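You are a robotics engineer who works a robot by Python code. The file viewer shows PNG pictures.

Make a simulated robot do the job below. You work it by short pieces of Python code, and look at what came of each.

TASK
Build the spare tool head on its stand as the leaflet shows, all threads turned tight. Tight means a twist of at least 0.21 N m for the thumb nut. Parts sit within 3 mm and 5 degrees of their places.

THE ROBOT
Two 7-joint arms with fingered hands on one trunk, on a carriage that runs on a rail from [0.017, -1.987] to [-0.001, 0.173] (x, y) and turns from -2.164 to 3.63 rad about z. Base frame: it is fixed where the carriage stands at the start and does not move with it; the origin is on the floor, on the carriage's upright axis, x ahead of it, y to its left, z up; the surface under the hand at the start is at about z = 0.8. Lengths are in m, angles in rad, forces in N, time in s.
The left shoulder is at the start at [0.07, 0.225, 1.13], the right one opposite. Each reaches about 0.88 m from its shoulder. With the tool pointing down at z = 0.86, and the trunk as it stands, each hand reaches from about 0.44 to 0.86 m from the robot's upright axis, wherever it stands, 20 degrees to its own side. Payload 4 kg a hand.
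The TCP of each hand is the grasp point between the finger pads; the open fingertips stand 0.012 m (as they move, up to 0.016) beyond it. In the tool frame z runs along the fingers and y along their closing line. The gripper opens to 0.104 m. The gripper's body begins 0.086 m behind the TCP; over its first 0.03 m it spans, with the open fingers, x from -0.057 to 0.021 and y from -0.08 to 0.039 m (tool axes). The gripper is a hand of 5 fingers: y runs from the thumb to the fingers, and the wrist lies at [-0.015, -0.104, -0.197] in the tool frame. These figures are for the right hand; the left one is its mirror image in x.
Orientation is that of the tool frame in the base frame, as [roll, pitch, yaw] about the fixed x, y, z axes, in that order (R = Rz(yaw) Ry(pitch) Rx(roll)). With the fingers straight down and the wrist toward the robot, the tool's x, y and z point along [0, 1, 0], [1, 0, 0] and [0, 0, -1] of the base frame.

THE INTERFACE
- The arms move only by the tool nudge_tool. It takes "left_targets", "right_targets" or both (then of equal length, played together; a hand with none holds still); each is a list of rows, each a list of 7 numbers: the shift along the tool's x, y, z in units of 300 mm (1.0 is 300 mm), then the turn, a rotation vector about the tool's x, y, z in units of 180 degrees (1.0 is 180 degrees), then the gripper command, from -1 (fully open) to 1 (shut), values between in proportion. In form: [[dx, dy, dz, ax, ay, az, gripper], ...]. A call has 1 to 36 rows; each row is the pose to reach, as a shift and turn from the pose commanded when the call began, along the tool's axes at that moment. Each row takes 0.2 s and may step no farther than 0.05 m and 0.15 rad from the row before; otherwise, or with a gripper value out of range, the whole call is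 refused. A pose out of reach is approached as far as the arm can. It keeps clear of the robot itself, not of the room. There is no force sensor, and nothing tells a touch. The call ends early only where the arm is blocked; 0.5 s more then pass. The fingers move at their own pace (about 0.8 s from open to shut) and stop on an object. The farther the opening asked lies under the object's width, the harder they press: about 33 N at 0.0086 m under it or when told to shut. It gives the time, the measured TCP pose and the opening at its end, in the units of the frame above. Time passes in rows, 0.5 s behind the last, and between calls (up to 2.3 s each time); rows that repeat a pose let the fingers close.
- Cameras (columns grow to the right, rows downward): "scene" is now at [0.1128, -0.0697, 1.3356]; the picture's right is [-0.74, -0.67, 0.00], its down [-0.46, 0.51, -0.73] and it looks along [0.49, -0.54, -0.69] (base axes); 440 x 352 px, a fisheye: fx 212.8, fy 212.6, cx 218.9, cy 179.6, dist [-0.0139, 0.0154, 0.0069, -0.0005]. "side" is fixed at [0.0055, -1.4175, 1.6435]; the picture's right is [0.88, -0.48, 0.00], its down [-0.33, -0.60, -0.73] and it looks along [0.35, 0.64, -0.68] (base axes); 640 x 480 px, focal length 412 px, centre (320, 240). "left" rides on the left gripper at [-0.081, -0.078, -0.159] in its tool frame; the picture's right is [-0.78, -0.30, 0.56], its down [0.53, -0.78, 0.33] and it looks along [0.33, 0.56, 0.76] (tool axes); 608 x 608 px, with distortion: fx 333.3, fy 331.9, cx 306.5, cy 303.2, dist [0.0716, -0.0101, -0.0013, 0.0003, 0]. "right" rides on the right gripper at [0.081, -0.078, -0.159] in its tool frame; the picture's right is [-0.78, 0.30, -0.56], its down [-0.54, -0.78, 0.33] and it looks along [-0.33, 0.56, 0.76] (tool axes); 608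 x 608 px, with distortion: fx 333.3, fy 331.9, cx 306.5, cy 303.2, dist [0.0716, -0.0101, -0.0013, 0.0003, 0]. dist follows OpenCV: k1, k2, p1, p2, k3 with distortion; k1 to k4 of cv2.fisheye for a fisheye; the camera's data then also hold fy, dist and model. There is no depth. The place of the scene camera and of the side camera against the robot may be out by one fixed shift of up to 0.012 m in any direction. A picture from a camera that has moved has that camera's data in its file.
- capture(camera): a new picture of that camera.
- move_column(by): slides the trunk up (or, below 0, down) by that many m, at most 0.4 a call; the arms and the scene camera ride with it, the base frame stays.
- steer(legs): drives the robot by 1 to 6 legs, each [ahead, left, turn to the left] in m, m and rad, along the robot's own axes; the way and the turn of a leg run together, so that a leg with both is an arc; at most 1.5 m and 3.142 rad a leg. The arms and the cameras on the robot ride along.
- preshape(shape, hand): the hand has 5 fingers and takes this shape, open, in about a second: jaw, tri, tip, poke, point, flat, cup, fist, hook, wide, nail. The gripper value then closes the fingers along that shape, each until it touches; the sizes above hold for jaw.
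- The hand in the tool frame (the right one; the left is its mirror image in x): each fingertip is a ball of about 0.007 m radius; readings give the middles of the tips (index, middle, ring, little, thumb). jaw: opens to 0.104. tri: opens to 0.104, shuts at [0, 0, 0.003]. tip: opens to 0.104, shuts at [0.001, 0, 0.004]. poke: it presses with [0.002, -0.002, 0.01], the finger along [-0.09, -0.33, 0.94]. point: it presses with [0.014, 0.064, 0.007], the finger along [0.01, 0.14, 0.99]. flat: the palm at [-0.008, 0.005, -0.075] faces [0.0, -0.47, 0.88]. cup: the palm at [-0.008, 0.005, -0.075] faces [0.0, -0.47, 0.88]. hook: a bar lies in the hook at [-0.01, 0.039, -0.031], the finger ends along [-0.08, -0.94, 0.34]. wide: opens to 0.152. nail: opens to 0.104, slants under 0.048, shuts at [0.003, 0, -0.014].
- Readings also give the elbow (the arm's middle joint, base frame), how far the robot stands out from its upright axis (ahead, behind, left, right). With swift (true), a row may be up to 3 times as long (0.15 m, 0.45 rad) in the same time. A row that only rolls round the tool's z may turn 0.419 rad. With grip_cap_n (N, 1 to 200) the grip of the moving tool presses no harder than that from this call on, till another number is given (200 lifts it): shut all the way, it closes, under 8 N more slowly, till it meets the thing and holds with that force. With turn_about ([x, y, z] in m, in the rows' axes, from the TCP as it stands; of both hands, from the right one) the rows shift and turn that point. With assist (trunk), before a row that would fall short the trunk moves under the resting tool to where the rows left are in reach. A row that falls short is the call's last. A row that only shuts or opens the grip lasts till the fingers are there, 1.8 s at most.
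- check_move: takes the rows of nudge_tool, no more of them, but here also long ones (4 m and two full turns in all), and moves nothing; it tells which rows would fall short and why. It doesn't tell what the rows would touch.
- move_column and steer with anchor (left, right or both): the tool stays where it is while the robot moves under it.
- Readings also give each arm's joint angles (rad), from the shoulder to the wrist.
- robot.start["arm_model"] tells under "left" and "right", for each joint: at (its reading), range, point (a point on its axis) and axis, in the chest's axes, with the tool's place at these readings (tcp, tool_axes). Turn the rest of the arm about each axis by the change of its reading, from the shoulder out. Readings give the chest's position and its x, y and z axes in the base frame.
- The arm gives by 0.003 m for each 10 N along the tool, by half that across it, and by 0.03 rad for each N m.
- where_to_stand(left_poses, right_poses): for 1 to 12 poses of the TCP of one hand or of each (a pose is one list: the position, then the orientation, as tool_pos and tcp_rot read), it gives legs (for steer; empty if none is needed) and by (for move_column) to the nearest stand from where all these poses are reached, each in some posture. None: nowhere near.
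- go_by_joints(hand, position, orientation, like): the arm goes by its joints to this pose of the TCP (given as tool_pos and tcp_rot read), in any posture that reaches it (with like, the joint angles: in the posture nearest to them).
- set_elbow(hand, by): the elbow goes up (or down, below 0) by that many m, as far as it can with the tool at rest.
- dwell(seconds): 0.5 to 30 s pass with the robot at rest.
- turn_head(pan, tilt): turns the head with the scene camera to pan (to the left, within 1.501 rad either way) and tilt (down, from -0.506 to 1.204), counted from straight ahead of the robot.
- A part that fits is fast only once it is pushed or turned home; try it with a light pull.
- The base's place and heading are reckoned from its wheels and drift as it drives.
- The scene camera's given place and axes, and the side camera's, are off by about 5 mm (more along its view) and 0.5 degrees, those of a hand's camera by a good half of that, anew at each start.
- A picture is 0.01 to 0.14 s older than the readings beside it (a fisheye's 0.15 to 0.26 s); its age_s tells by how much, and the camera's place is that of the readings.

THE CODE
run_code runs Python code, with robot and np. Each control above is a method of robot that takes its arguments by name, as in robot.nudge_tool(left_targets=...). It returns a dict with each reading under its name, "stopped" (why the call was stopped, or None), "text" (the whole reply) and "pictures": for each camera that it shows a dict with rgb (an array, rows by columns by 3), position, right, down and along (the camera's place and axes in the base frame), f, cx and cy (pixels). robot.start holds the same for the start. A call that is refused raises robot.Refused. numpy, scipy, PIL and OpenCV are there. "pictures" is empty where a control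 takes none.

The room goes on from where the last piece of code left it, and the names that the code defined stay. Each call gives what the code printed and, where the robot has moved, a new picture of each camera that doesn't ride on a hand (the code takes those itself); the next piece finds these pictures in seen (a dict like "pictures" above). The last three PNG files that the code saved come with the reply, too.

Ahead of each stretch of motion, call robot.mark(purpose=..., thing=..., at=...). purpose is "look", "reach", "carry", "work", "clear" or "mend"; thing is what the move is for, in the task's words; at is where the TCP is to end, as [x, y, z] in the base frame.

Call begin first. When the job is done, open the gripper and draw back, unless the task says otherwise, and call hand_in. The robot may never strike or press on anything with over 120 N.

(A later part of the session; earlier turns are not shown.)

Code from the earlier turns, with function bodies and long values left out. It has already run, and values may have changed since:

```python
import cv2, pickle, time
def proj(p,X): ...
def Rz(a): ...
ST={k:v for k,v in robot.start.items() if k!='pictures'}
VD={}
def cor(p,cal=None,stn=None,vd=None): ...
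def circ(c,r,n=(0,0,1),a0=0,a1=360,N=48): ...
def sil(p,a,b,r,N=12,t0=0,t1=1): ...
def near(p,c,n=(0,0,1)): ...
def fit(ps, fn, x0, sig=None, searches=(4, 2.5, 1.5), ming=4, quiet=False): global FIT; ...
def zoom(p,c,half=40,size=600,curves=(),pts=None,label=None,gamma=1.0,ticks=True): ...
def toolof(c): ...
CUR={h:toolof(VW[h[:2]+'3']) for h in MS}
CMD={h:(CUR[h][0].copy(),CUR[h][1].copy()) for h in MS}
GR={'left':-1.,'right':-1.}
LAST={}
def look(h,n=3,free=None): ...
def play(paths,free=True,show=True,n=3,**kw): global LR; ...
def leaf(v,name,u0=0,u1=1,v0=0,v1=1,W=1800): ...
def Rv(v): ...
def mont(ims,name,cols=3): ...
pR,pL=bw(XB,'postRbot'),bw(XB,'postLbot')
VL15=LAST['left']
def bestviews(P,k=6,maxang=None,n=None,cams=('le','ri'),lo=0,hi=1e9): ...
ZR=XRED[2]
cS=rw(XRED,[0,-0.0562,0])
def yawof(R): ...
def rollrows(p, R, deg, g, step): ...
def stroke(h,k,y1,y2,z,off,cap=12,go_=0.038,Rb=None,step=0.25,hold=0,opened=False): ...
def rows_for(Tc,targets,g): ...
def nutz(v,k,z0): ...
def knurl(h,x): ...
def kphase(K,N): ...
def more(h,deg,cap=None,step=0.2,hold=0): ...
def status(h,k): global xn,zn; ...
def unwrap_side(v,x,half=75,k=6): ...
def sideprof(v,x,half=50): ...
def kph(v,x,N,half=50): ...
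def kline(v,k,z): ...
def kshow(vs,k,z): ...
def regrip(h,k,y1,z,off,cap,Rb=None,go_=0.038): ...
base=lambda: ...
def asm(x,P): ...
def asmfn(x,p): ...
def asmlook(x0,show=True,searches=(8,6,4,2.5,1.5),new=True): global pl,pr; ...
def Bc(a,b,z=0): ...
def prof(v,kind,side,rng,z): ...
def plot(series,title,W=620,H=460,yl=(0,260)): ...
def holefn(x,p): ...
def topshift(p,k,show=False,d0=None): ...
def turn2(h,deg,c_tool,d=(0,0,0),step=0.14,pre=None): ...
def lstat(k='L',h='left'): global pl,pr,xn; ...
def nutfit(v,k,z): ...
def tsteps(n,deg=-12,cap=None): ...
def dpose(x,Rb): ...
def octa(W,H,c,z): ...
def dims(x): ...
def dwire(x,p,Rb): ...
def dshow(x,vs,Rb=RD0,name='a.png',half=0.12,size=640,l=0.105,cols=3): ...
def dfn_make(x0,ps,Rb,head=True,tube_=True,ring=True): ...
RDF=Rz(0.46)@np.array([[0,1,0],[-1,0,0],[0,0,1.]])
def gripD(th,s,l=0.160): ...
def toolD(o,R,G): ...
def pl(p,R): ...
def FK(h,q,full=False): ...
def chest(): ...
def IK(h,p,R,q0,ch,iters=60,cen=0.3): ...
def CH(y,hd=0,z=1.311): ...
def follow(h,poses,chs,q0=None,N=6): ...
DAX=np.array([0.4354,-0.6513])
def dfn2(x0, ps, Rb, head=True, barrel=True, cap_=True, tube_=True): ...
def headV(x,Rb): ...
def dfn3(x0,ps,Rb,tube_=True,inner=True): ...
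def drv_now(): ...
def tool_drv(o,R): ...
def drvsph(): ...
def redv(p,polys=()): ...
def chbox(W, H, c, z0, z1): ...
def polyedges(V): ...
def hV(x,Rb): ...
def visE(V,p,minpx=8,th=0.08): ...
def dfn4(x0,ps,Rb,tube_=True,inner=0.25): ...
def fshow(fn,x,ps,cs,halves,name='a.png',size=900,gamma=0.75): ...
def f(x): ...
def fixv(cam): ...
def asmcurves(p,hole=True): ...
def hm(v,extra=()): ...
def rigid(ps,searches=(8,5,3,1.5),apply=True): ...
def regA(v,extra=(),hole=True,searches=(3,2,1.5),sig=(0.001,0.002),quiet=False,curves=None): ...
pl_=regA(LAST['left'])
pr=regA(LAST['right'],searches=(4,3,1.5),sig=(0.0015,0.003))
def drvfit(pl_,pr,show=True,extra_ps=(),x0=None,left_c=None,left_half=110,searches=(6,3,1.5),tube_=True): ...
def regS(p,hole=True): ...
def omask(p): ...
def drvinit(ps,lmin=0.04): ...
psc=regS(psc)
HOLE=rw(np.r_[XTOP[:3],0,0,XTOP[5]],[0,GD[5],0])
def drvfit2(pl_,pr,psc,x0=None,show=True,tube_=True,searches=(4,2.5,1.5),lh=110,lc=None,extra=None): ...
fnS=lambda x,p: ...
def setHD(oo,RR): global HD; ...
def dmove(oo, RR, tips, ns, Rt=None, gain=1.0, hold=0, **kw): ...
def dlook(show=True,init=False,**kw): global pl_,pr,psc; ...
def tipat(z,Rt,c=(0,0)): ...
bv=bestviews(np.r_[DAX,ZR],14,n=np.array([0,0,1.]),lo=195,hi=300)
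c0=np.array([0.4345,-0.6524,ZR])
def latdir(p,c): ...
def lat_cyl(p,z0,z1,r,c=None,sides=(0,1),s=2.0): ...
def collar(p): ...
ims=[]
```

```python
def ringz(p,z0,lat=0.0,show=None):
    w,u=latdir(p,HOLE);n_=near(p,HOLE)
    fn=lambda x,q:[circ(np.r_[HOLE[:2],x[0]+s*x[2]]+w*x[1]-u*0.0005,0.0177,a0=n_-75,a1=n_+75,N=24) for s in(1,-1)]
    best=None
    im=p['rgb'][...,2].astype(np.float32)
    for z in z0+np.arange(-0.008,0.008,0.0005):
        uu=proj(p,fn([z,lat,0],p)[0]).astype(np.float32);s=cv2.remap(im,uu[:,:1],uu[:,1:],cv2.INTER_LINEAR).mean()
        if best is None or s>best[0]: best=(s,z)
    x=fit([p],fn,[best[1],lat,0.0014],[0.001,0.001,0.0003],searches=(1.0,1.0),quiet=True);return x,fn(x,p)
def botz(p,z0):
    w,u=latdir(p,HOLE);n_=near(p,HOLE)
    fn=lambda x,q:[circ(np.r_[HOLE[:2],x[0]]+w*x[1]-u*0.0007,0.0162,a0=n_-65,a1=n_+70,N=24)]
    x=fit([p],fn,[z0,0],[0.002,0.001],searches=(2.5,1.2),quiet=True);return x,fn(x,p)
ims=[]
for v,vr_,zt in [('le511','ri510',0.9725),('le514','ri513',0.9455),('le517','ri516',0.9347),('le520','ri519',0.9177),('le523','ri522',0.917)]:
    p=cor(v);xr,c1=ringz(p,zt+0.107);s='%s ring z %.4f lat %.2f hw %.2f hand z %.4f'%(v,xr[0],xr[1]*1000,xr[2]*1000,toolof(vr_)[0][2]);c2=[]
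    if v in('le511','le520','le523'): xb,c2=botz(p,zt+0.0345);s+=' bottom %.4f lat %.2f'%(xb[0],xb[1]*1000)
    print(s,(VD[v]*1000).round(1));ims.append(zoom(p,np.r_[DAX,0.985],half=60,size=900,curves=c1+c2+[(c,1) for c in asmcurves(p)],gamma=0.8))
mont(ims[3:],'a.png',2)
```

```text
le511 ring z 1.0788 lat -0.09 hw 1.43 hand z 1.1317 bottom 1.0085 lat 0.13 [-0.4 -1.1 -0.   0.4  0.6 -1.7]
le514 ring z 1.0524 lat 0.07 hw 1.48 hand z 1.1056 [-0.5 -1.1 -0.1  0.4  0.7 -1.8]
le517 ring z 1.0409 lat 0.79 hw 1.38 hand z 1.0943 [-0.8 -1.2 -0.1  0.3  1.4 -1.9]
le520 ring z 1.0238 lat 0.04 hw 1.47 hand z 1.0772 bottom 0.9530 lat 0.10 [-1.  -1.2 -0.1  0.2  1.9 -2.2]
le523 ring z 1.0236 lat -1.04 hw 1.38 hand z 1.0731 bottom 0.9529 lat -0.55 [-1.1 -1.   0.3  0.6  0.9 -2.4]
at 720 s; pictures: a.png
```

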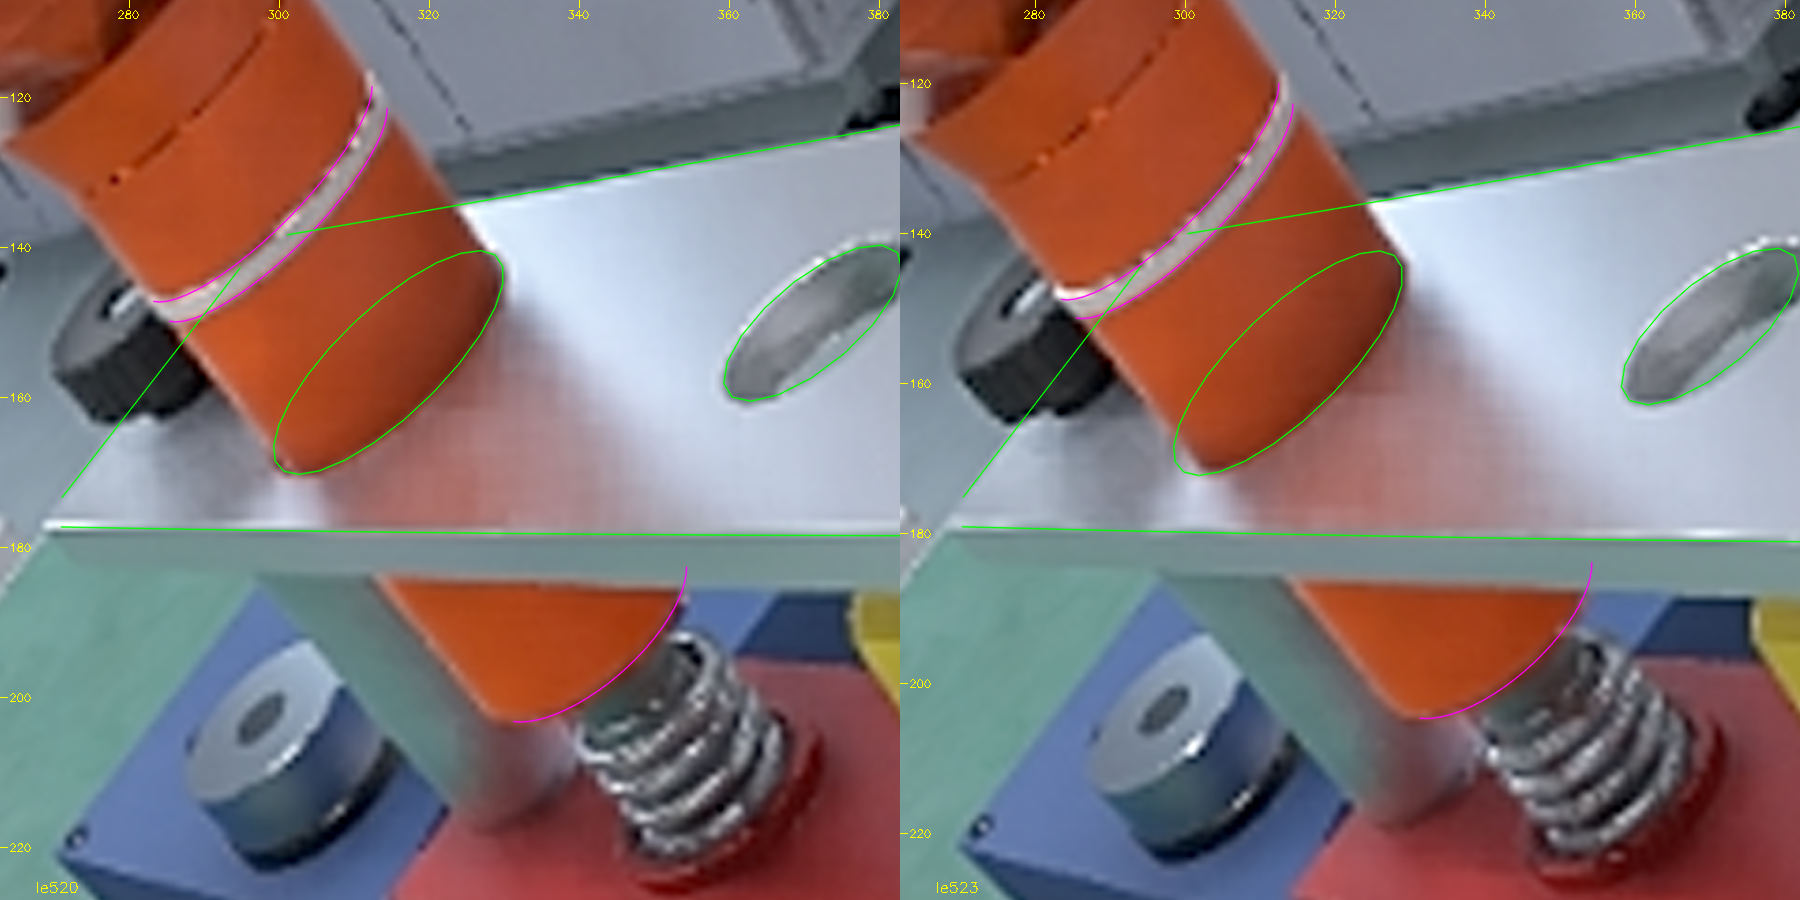

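```python
robot.mark(purpose="work",thing="driver",at=[0.4375,-0.6495,1.062])
p0,R0c=CMD['right'];print(p0)
def lean(p,R,dxy,yaw=0,dz=0):
    # shift the grip by dxy by leaning about the top plate's hole
    L=CUR['right'][0][2]-0.995;Q=Rv([-dxy[1]/L,dxy[0]/L,0])@Rz(yaw);return (p+[dxy[0],dxy[1],dz],Q@R,GR['right'])
v=[lean(p0,R0c,(0,0),0,0.006),lean(p0,R0c,(-0.0004,-0.0005),0.4,0.012),lean(p0,R0c,(-0.0011,-0.0016),1.0,0.0145),lean(p0,R0c,(-0.0011,-0.0016),1.0,0.0115),lean(p0,R0c,(-0.0011,-0.0016),1.0,0.0085)]
play({'right':v},free=False)
def rstat(z0=1.02):
    global pl_,pr
    look('left');pl_=regA(LAST['left'],hole=False,quiet=True);xr,c1=ringz(pl_,z0);xb,c2=botz(pl_,xr[0]-0.0707)
    print('ring z %.4f lat %.2f | bottom %.4f lat %.2f | hand z %.4f'%(xr[0],xr[1]*1000,xb[0],xb[1]*1000,CUR['right'][0][2]),ST['right_fingertips'])
    mont([zoom(pl_,np.r_[DAX,0.985],half=70,size=900,curves=c1+c2,gamma=0.8),zoom(cor(LAST['right']),(310,410),half=130,size=900)],'a.png',2);return xr[0]
rstat()
```

```text
[ 0.4376 -0.6473  1.0624]
right ri525 t 721.2 p [ 0.4381 -0.6502  1.0744] rot [51.97 -1.43 90.86] meas-cmd [ 1.6 -1.3  3.5] [ 0.22 -0.41 -0.16] gap 0.0314 chest z 1.3097
ring z 1.0244 lat -0.69 | bottom 0.9536 lat -0.39 | hand z 1.0744 [[0.0087, 0.024, 0.0037], [-0.0085, 0.0226, 0.0043], [-0.0252, -0.0055, -0.0655], [-0.0366, -0.0066, -0.0718], [0.0019, -0.0307, 0.0027]]
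at 721 s; pictures: scene, side, a.png
```

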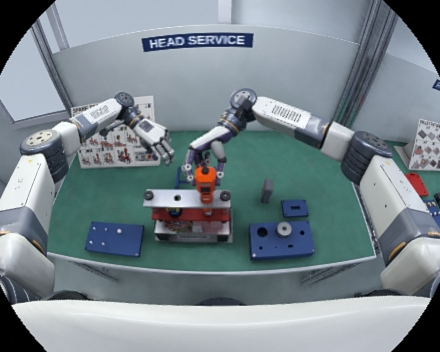

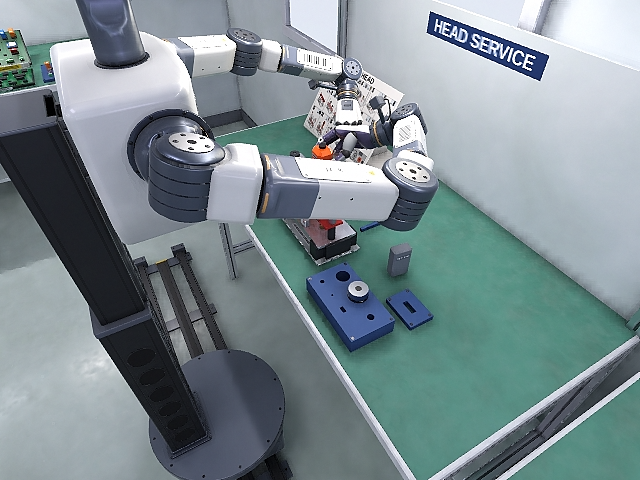

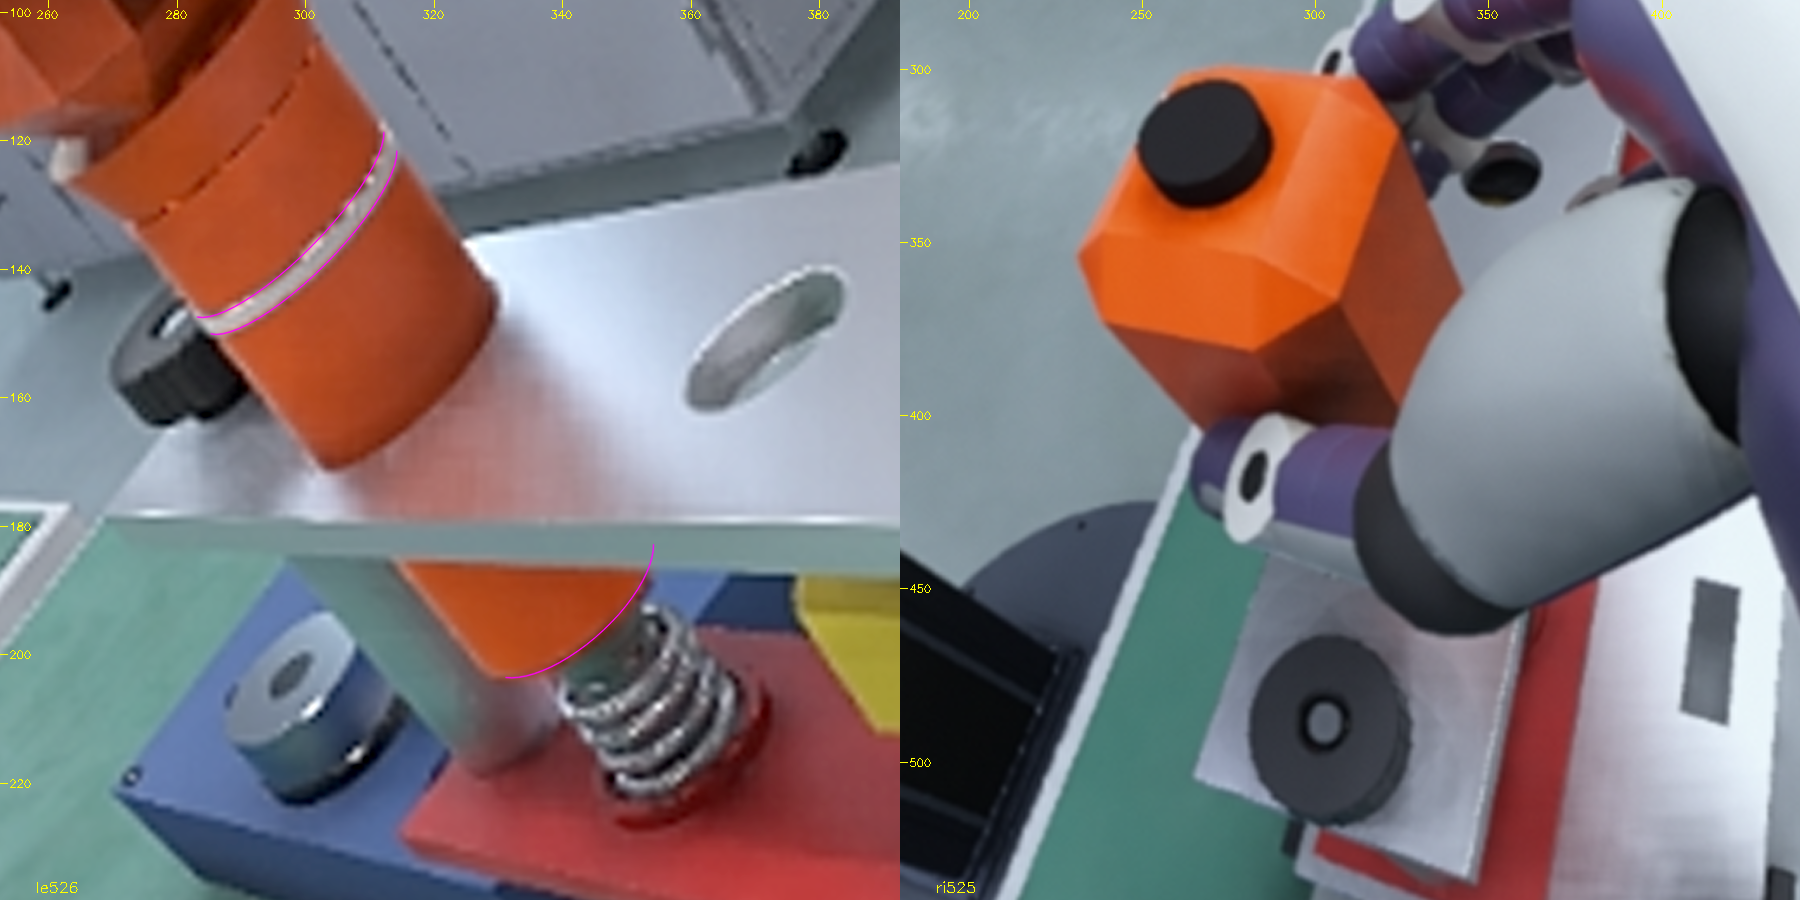

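```python
ims=[zoom(cor('le507'),(267,112),half=28,size=620,gamma=0.7),zoom(cor('le503'),(270,108),half=28,size=620,gamma=0.7),zoom(cor('le517'),(342,197),half=20,size=620,gamma=0.7),
zoom(cor('le493'),(420,229),half=16,size=620,gamma=0.6),zoom(cor('le497'),(420,228),half=16,size=620,gamma=0.6),zoom(cor('le499'),(405,232),half=18,size=620,gamma=0.6),
zoom(cor('le179'),(532,233),half=12,size=620,gamma=0.6),zoom(cor('ri1'),(404,535),half=12,size=620,gamma=0.6),zoom(cor('ri422'),(393,505),half=12,size=620,gamma=0.6)]
mont(ims,'a.png',3)
leaf(VL15,'b.png',0.17,0.34,0.67,0.98,1100)
```

```text
at 721 s; pictures: a.png, b.png
```

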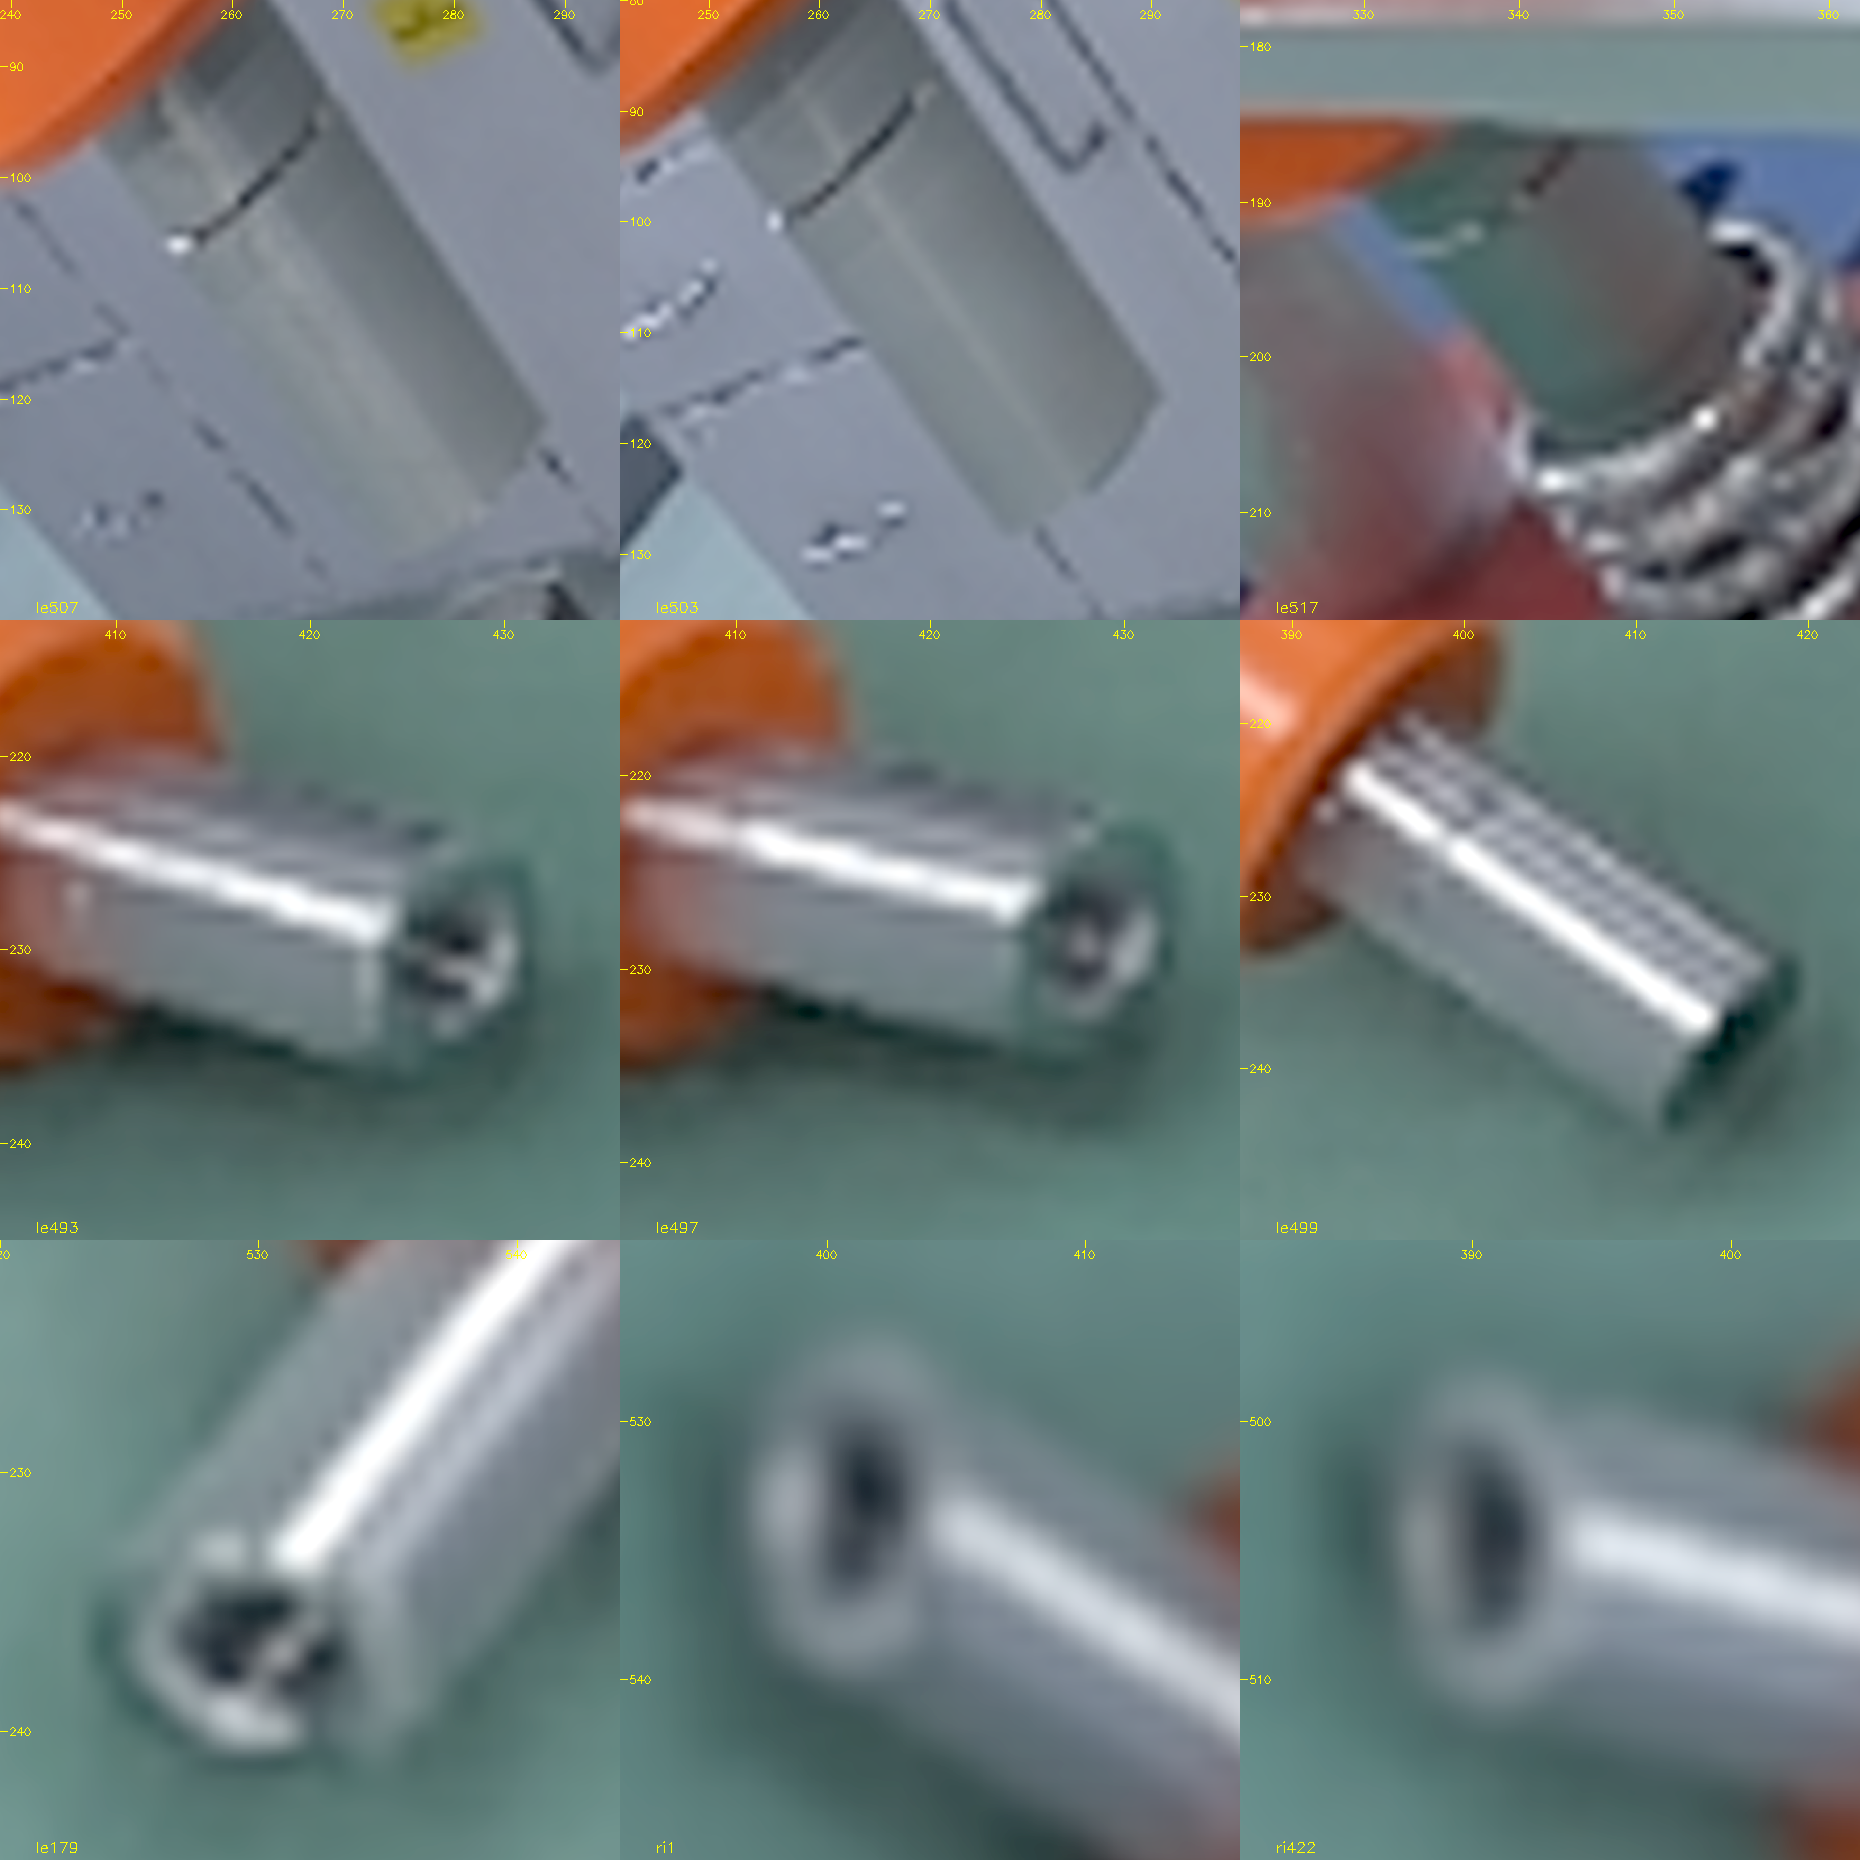

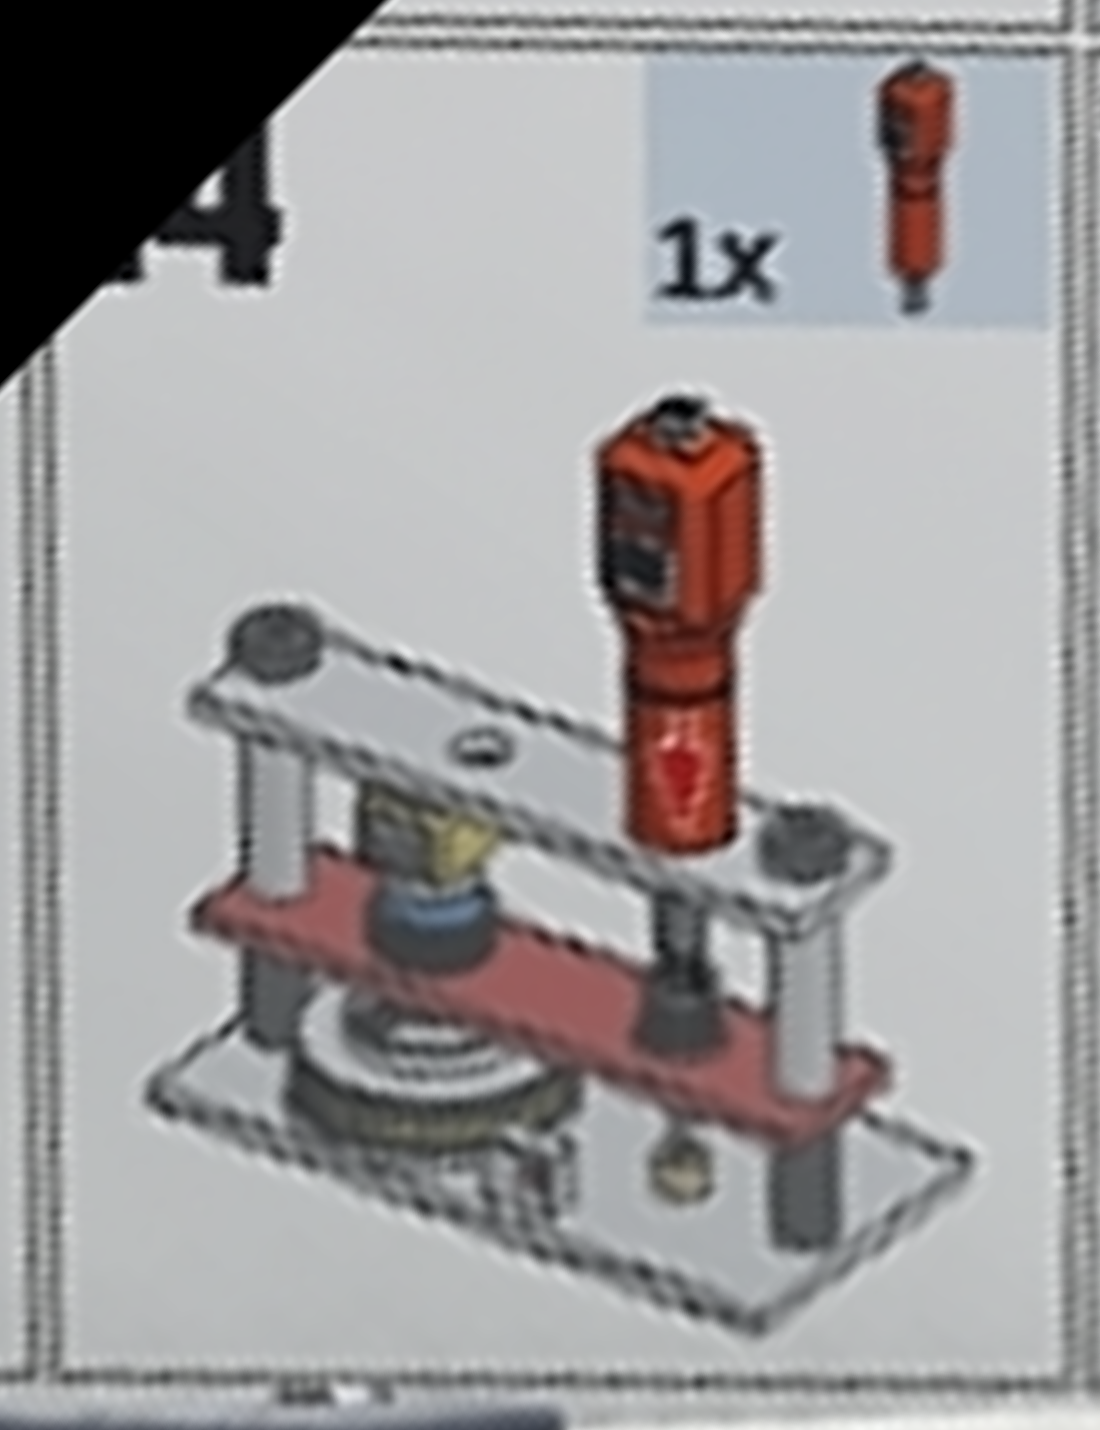

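```python
p0,R0c=CMD['right']
v=[lean(p0,R0c,(0,0),0,0.0012)]
for k,t in enumerate(np.radians(np.arange(-120,271,45))):
    r_=0.0022 if k==0 else 0.0034
    v.append(lean(p0,R0c,(r_*np.cos(t),r_*np.sin(t)),0,0.0015))
v+=[lean(p0,R0c,(0,0),0,0.0015),lean(p0,R0c,(0,0),0,0.0)]
play({'right':v},free=False);rstat()
```

```text
right ri527 t 724.1 p [ 0.4367 -0.6502  1.0703] rot [51.98 -1.43 90.97] meas-cmd [ 0.2 -1.3 -0.6] [ 0.22 -0.39 -0.05] gap 0.0317 chest z 1.3126
ring z 1.0200 lat -0.36 | bottom 0.9492 lat 0.08 | hand z 1.0703 [[0.0087, 0.024, 0.0037], [-0.0092, 0.0247, 0.0042], [-0.0252, -0.0055, -0.0655], [-0.0366, -0.0066, -0.0718], [0.0028, -0.0299, 0.0027]]
at 724 s; pictures: scene, side, a.png
```

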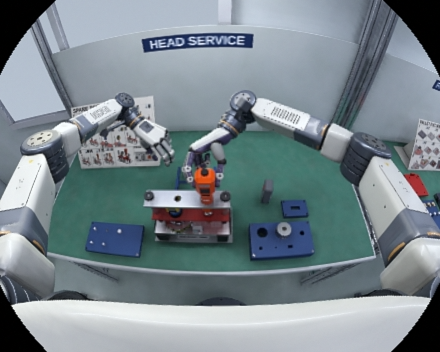

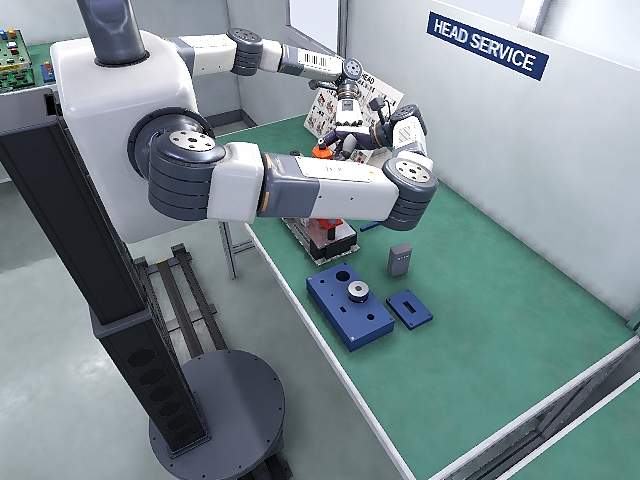

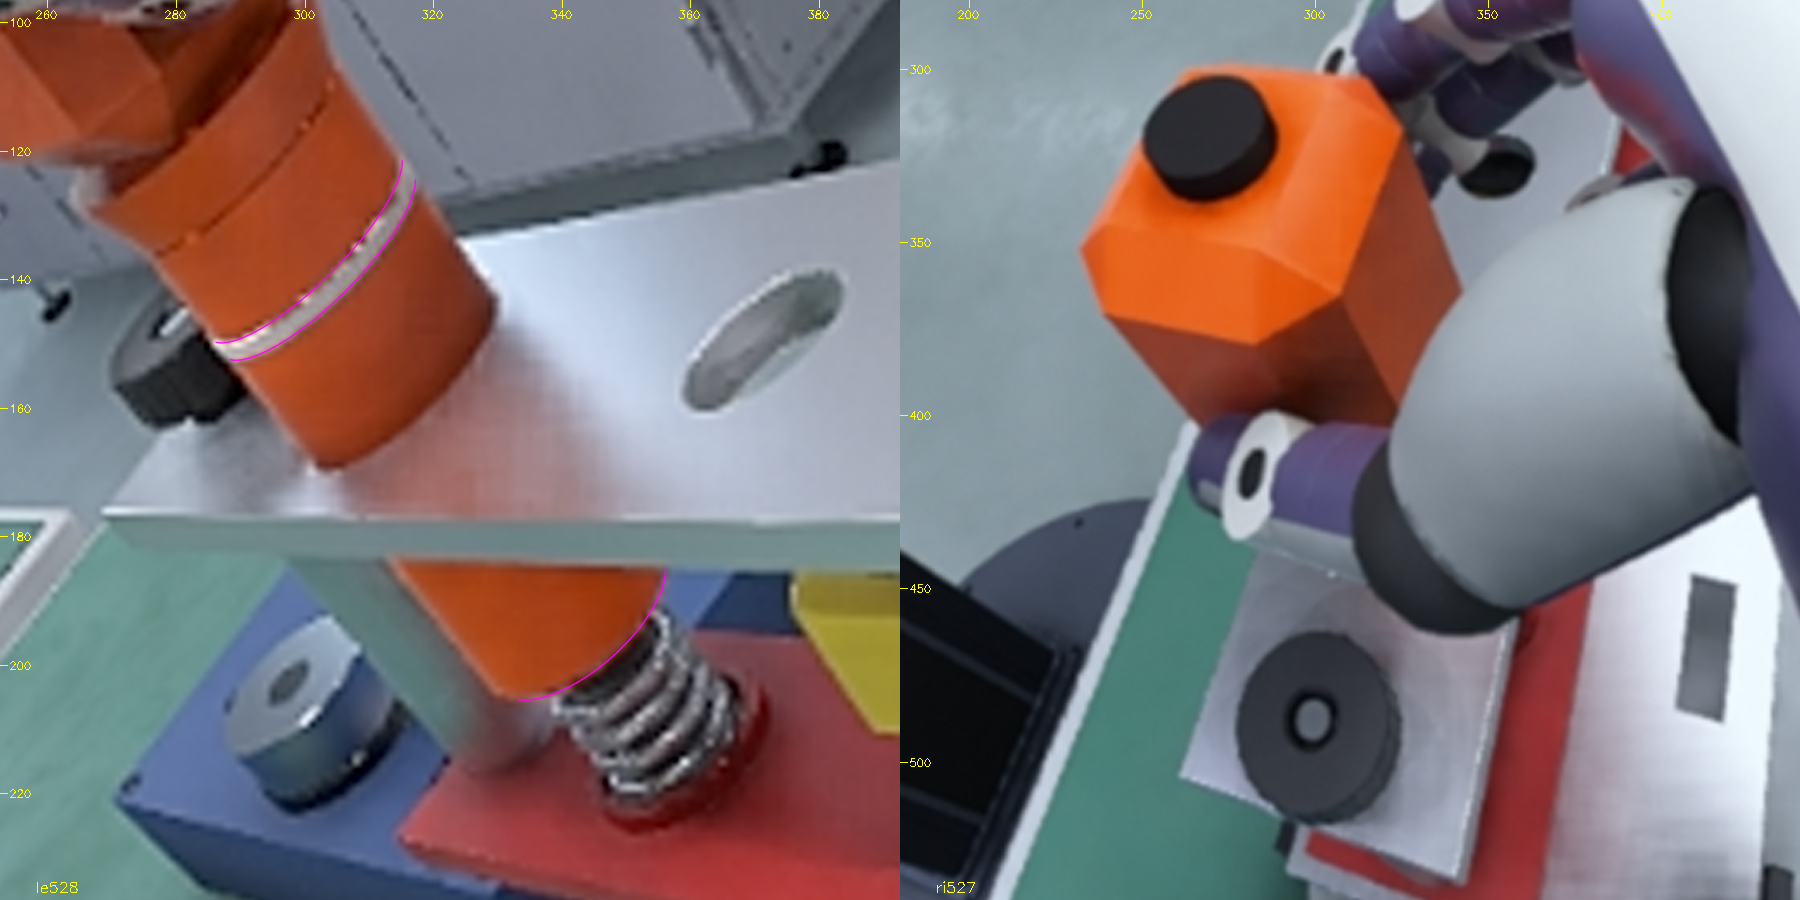

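```python
def dfit(zr,show=False):
    global pl_,pr,psc
    pl_=regA(LAST['left'],hole=False,quiet=True);pr=regA(LAST['right'],hole=False,searches=(4,3,1.5),sig=(0.0015,0.003),quiet=True);psc=regS(fixv('scene'),hole=False)
    best=None
    for yw in (-4,-2,0,2):
        setHD(np.array([0.4353,-0.6514,zr-0.1068]),Rz(yw)@RDF);r=drvfit2(pl_,pr,psc,show=False,tube_=False,searches=(5,3,1.5))
        if best is None or FIT['inl']>best[0]: best=(FIT['inl'],r)
    setHD(*best[1])
    if show: return drvfit2(pl_,pr,psc,show=True,tube_=False,searches=(2,1.5),lc=np.r_[DAX,0.99],lh=100)
    return best[1]
oo,RR=dfit(1.0200,True)
```

```text
sc529 VD [ 0.1 -0.4 -0.   0.5  0.  -0.6] inl 104/128 med 0.20
tip [ 0.435  -0.6528  0.9097] off hole: tip [ 0.1 -0.5] barrel end [-0.2 -0.7] at plate [-0.7 -1. ] rot err [ 0.38 -0.54 -1.51] rcam [1.1 0.2 1.2] inl 287/393 med 0.19
tip [ 0.435  -0.6527  0.9097] off hole: tip [ 0.1 -0.4] barrel end [-0.2 -0.7] at plate [-0.7 -1. ] rot err [ 0.39 -0.53 -1.5 ] rcam [1.1 0.2 1.2] inl 286/393 med 0.19
tip [ 0.4351 -0.6525  0.9098] off hole: tip [ 0.2 -0.2] barrel end [-0.1 -0.4] at plate [-0.5 -0.7] rot err [ 0.32 -0.48 -1.48] rcam [ 0.8 -0.3  1.1] inl 286/393 med 0.20
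tip [ 0.4349 -0.6529  0.9132] off hole: tip [-0.  -0.6] barrel end [-0.3 -0.8] at plate [-0.8 -1.1] rot err [ 0.35 -0.5  -1.5 ] rcam [ 1.2  0.2 -2.2] inl 290/395 med 0.19
tip [ 0.4349 -0.6528  0.9133] off hole: tip [-0.  -0.5] barrel end [-0.3 -0.8] at plate [-0.8 -1.1] rot err [ 0.43 -0.51 -1.36] rcam [ 0.7  0.7 -0.5] inl 185/397 med 0.29
at 724 s; pictures: a.png
```

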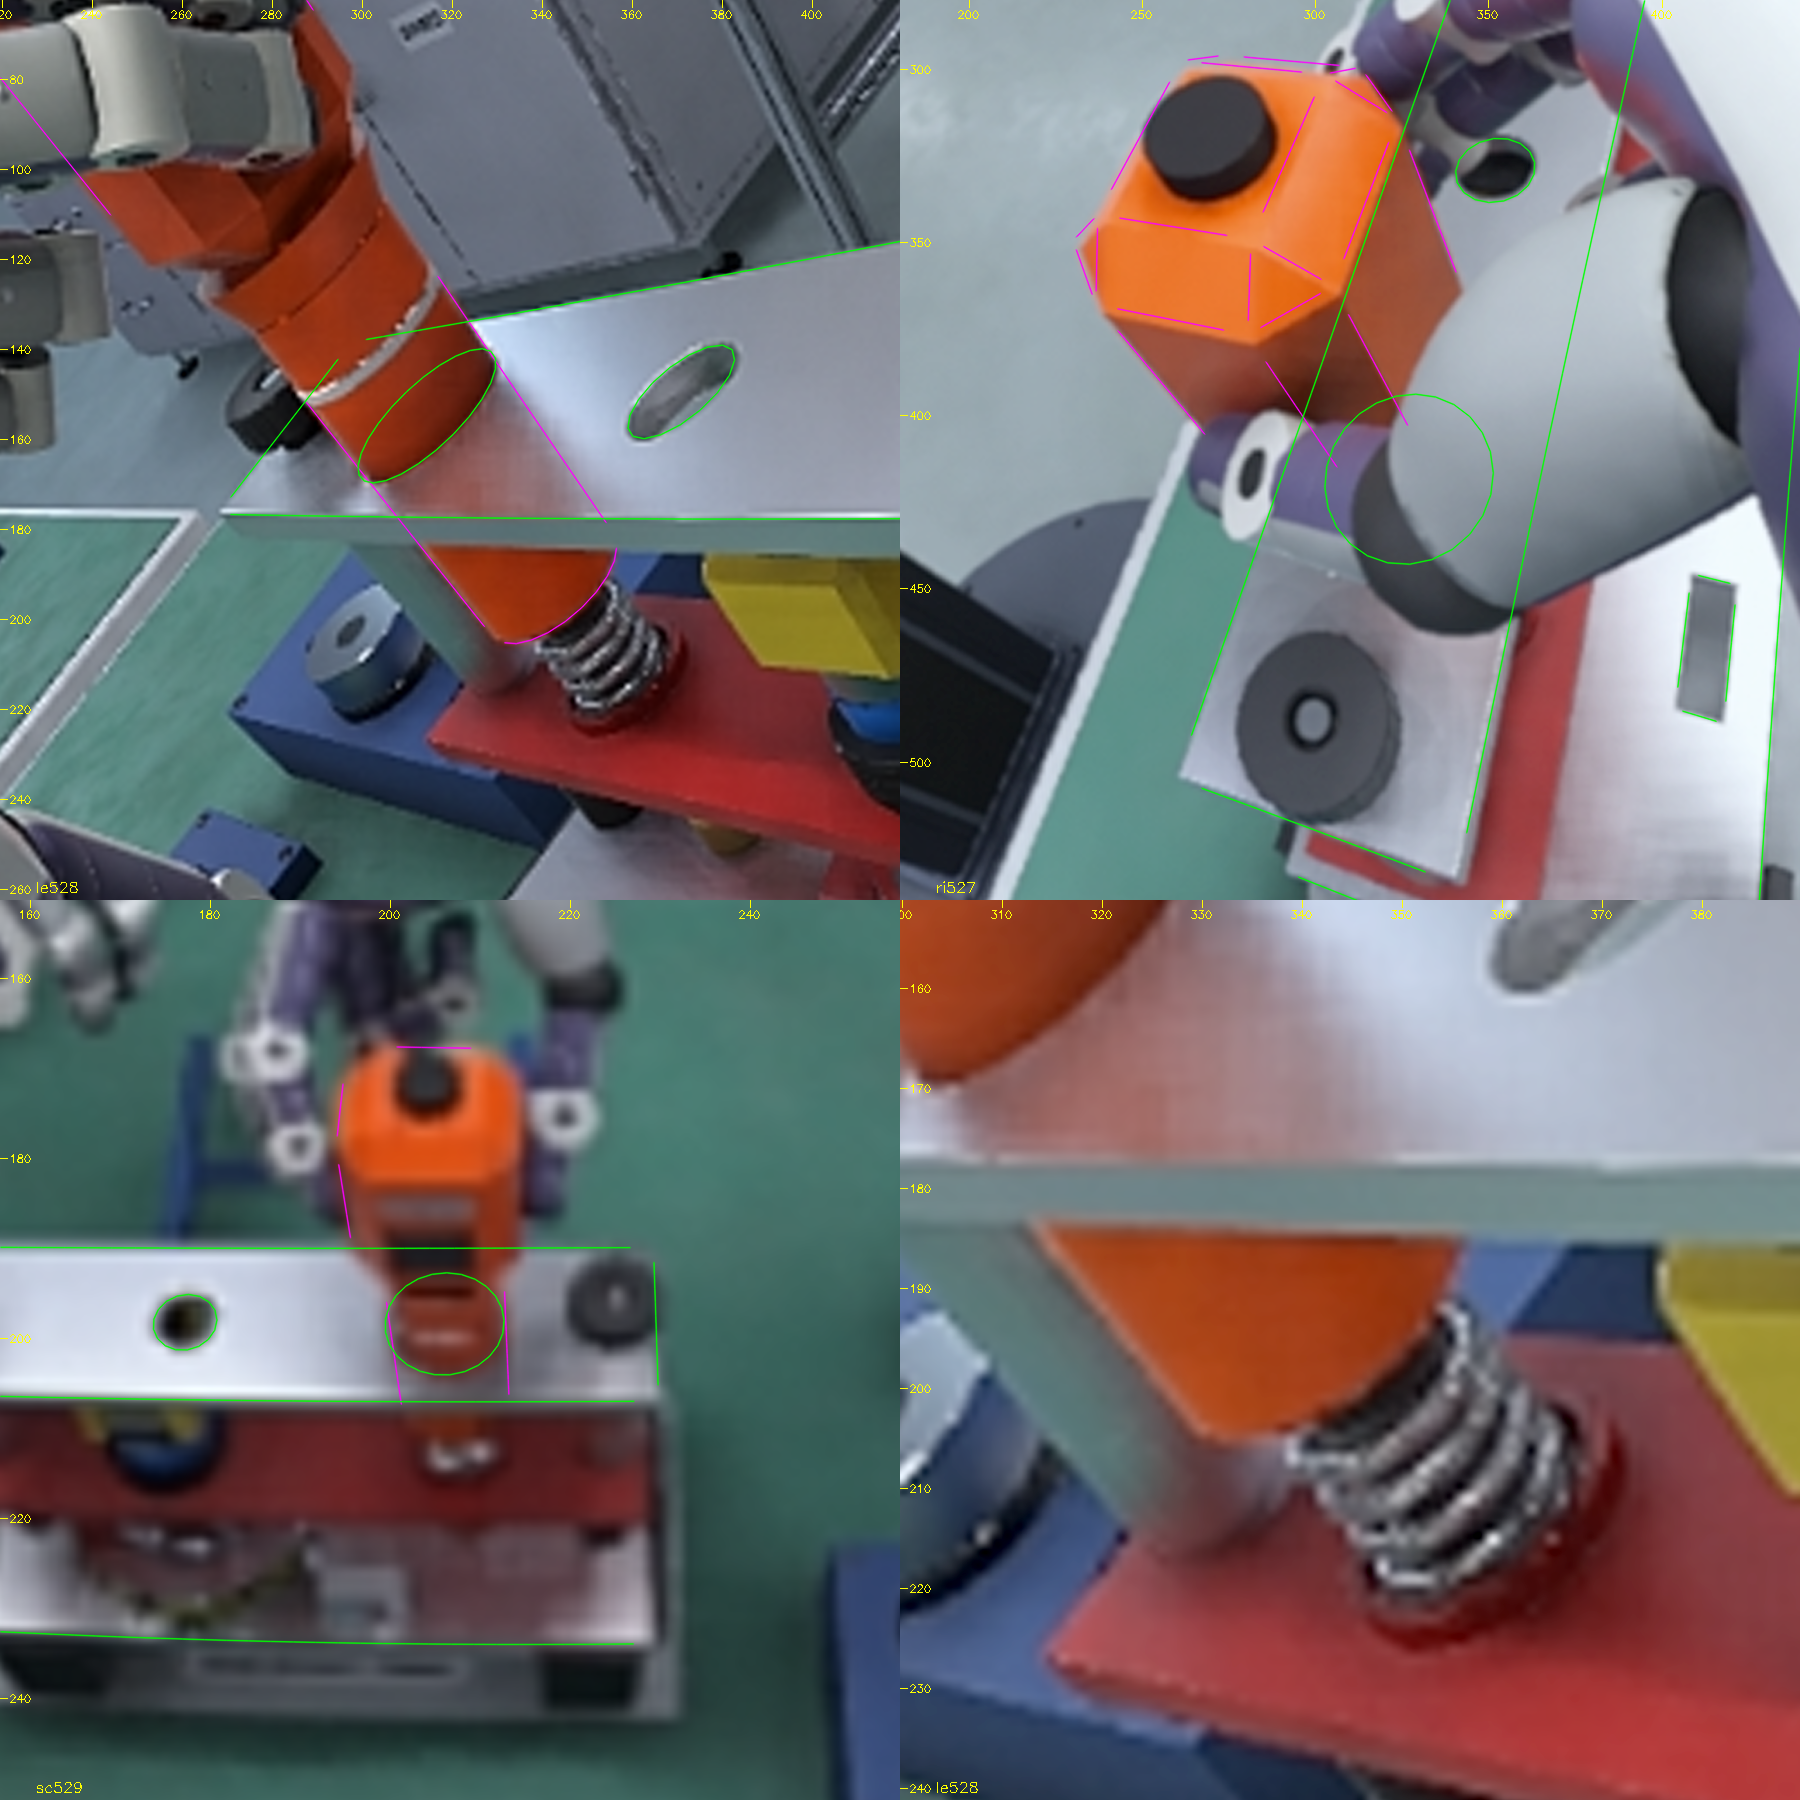

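```python
p0,R0c=CMD['right']
v=[lean(p0,R0c,(0.0003,0.0004),1.5*min(1,i/2),-0.0125*i/5) for i in range(1,6)]
play({'right':v},free=False);zr=rstat(1.012)
```

```text
right ri530 t 725.3 p [ 0.4374 -0.649   1.061 ] rot [52.44 -1.59 92.52] meas-cmd [ 0.7 -0.4  2.5] [ 0.67 -0.16  0.01] gap 0.032 chest z 1.3121
ring z 1.0123 lat -0.76 | bottom 0.9422 lat -0.35 | hand z 1.0610 [[0.0087, 0.024, 0.0037], [-0.0073, 0.0225, 0.0039], [-0.0252, -0.0055, -0.0655], [-0.0366, -0.0066, -0.0718], [0.0041, -0.03, 0.0036]]
at 725 s; pictures: scene, side, a.png
```

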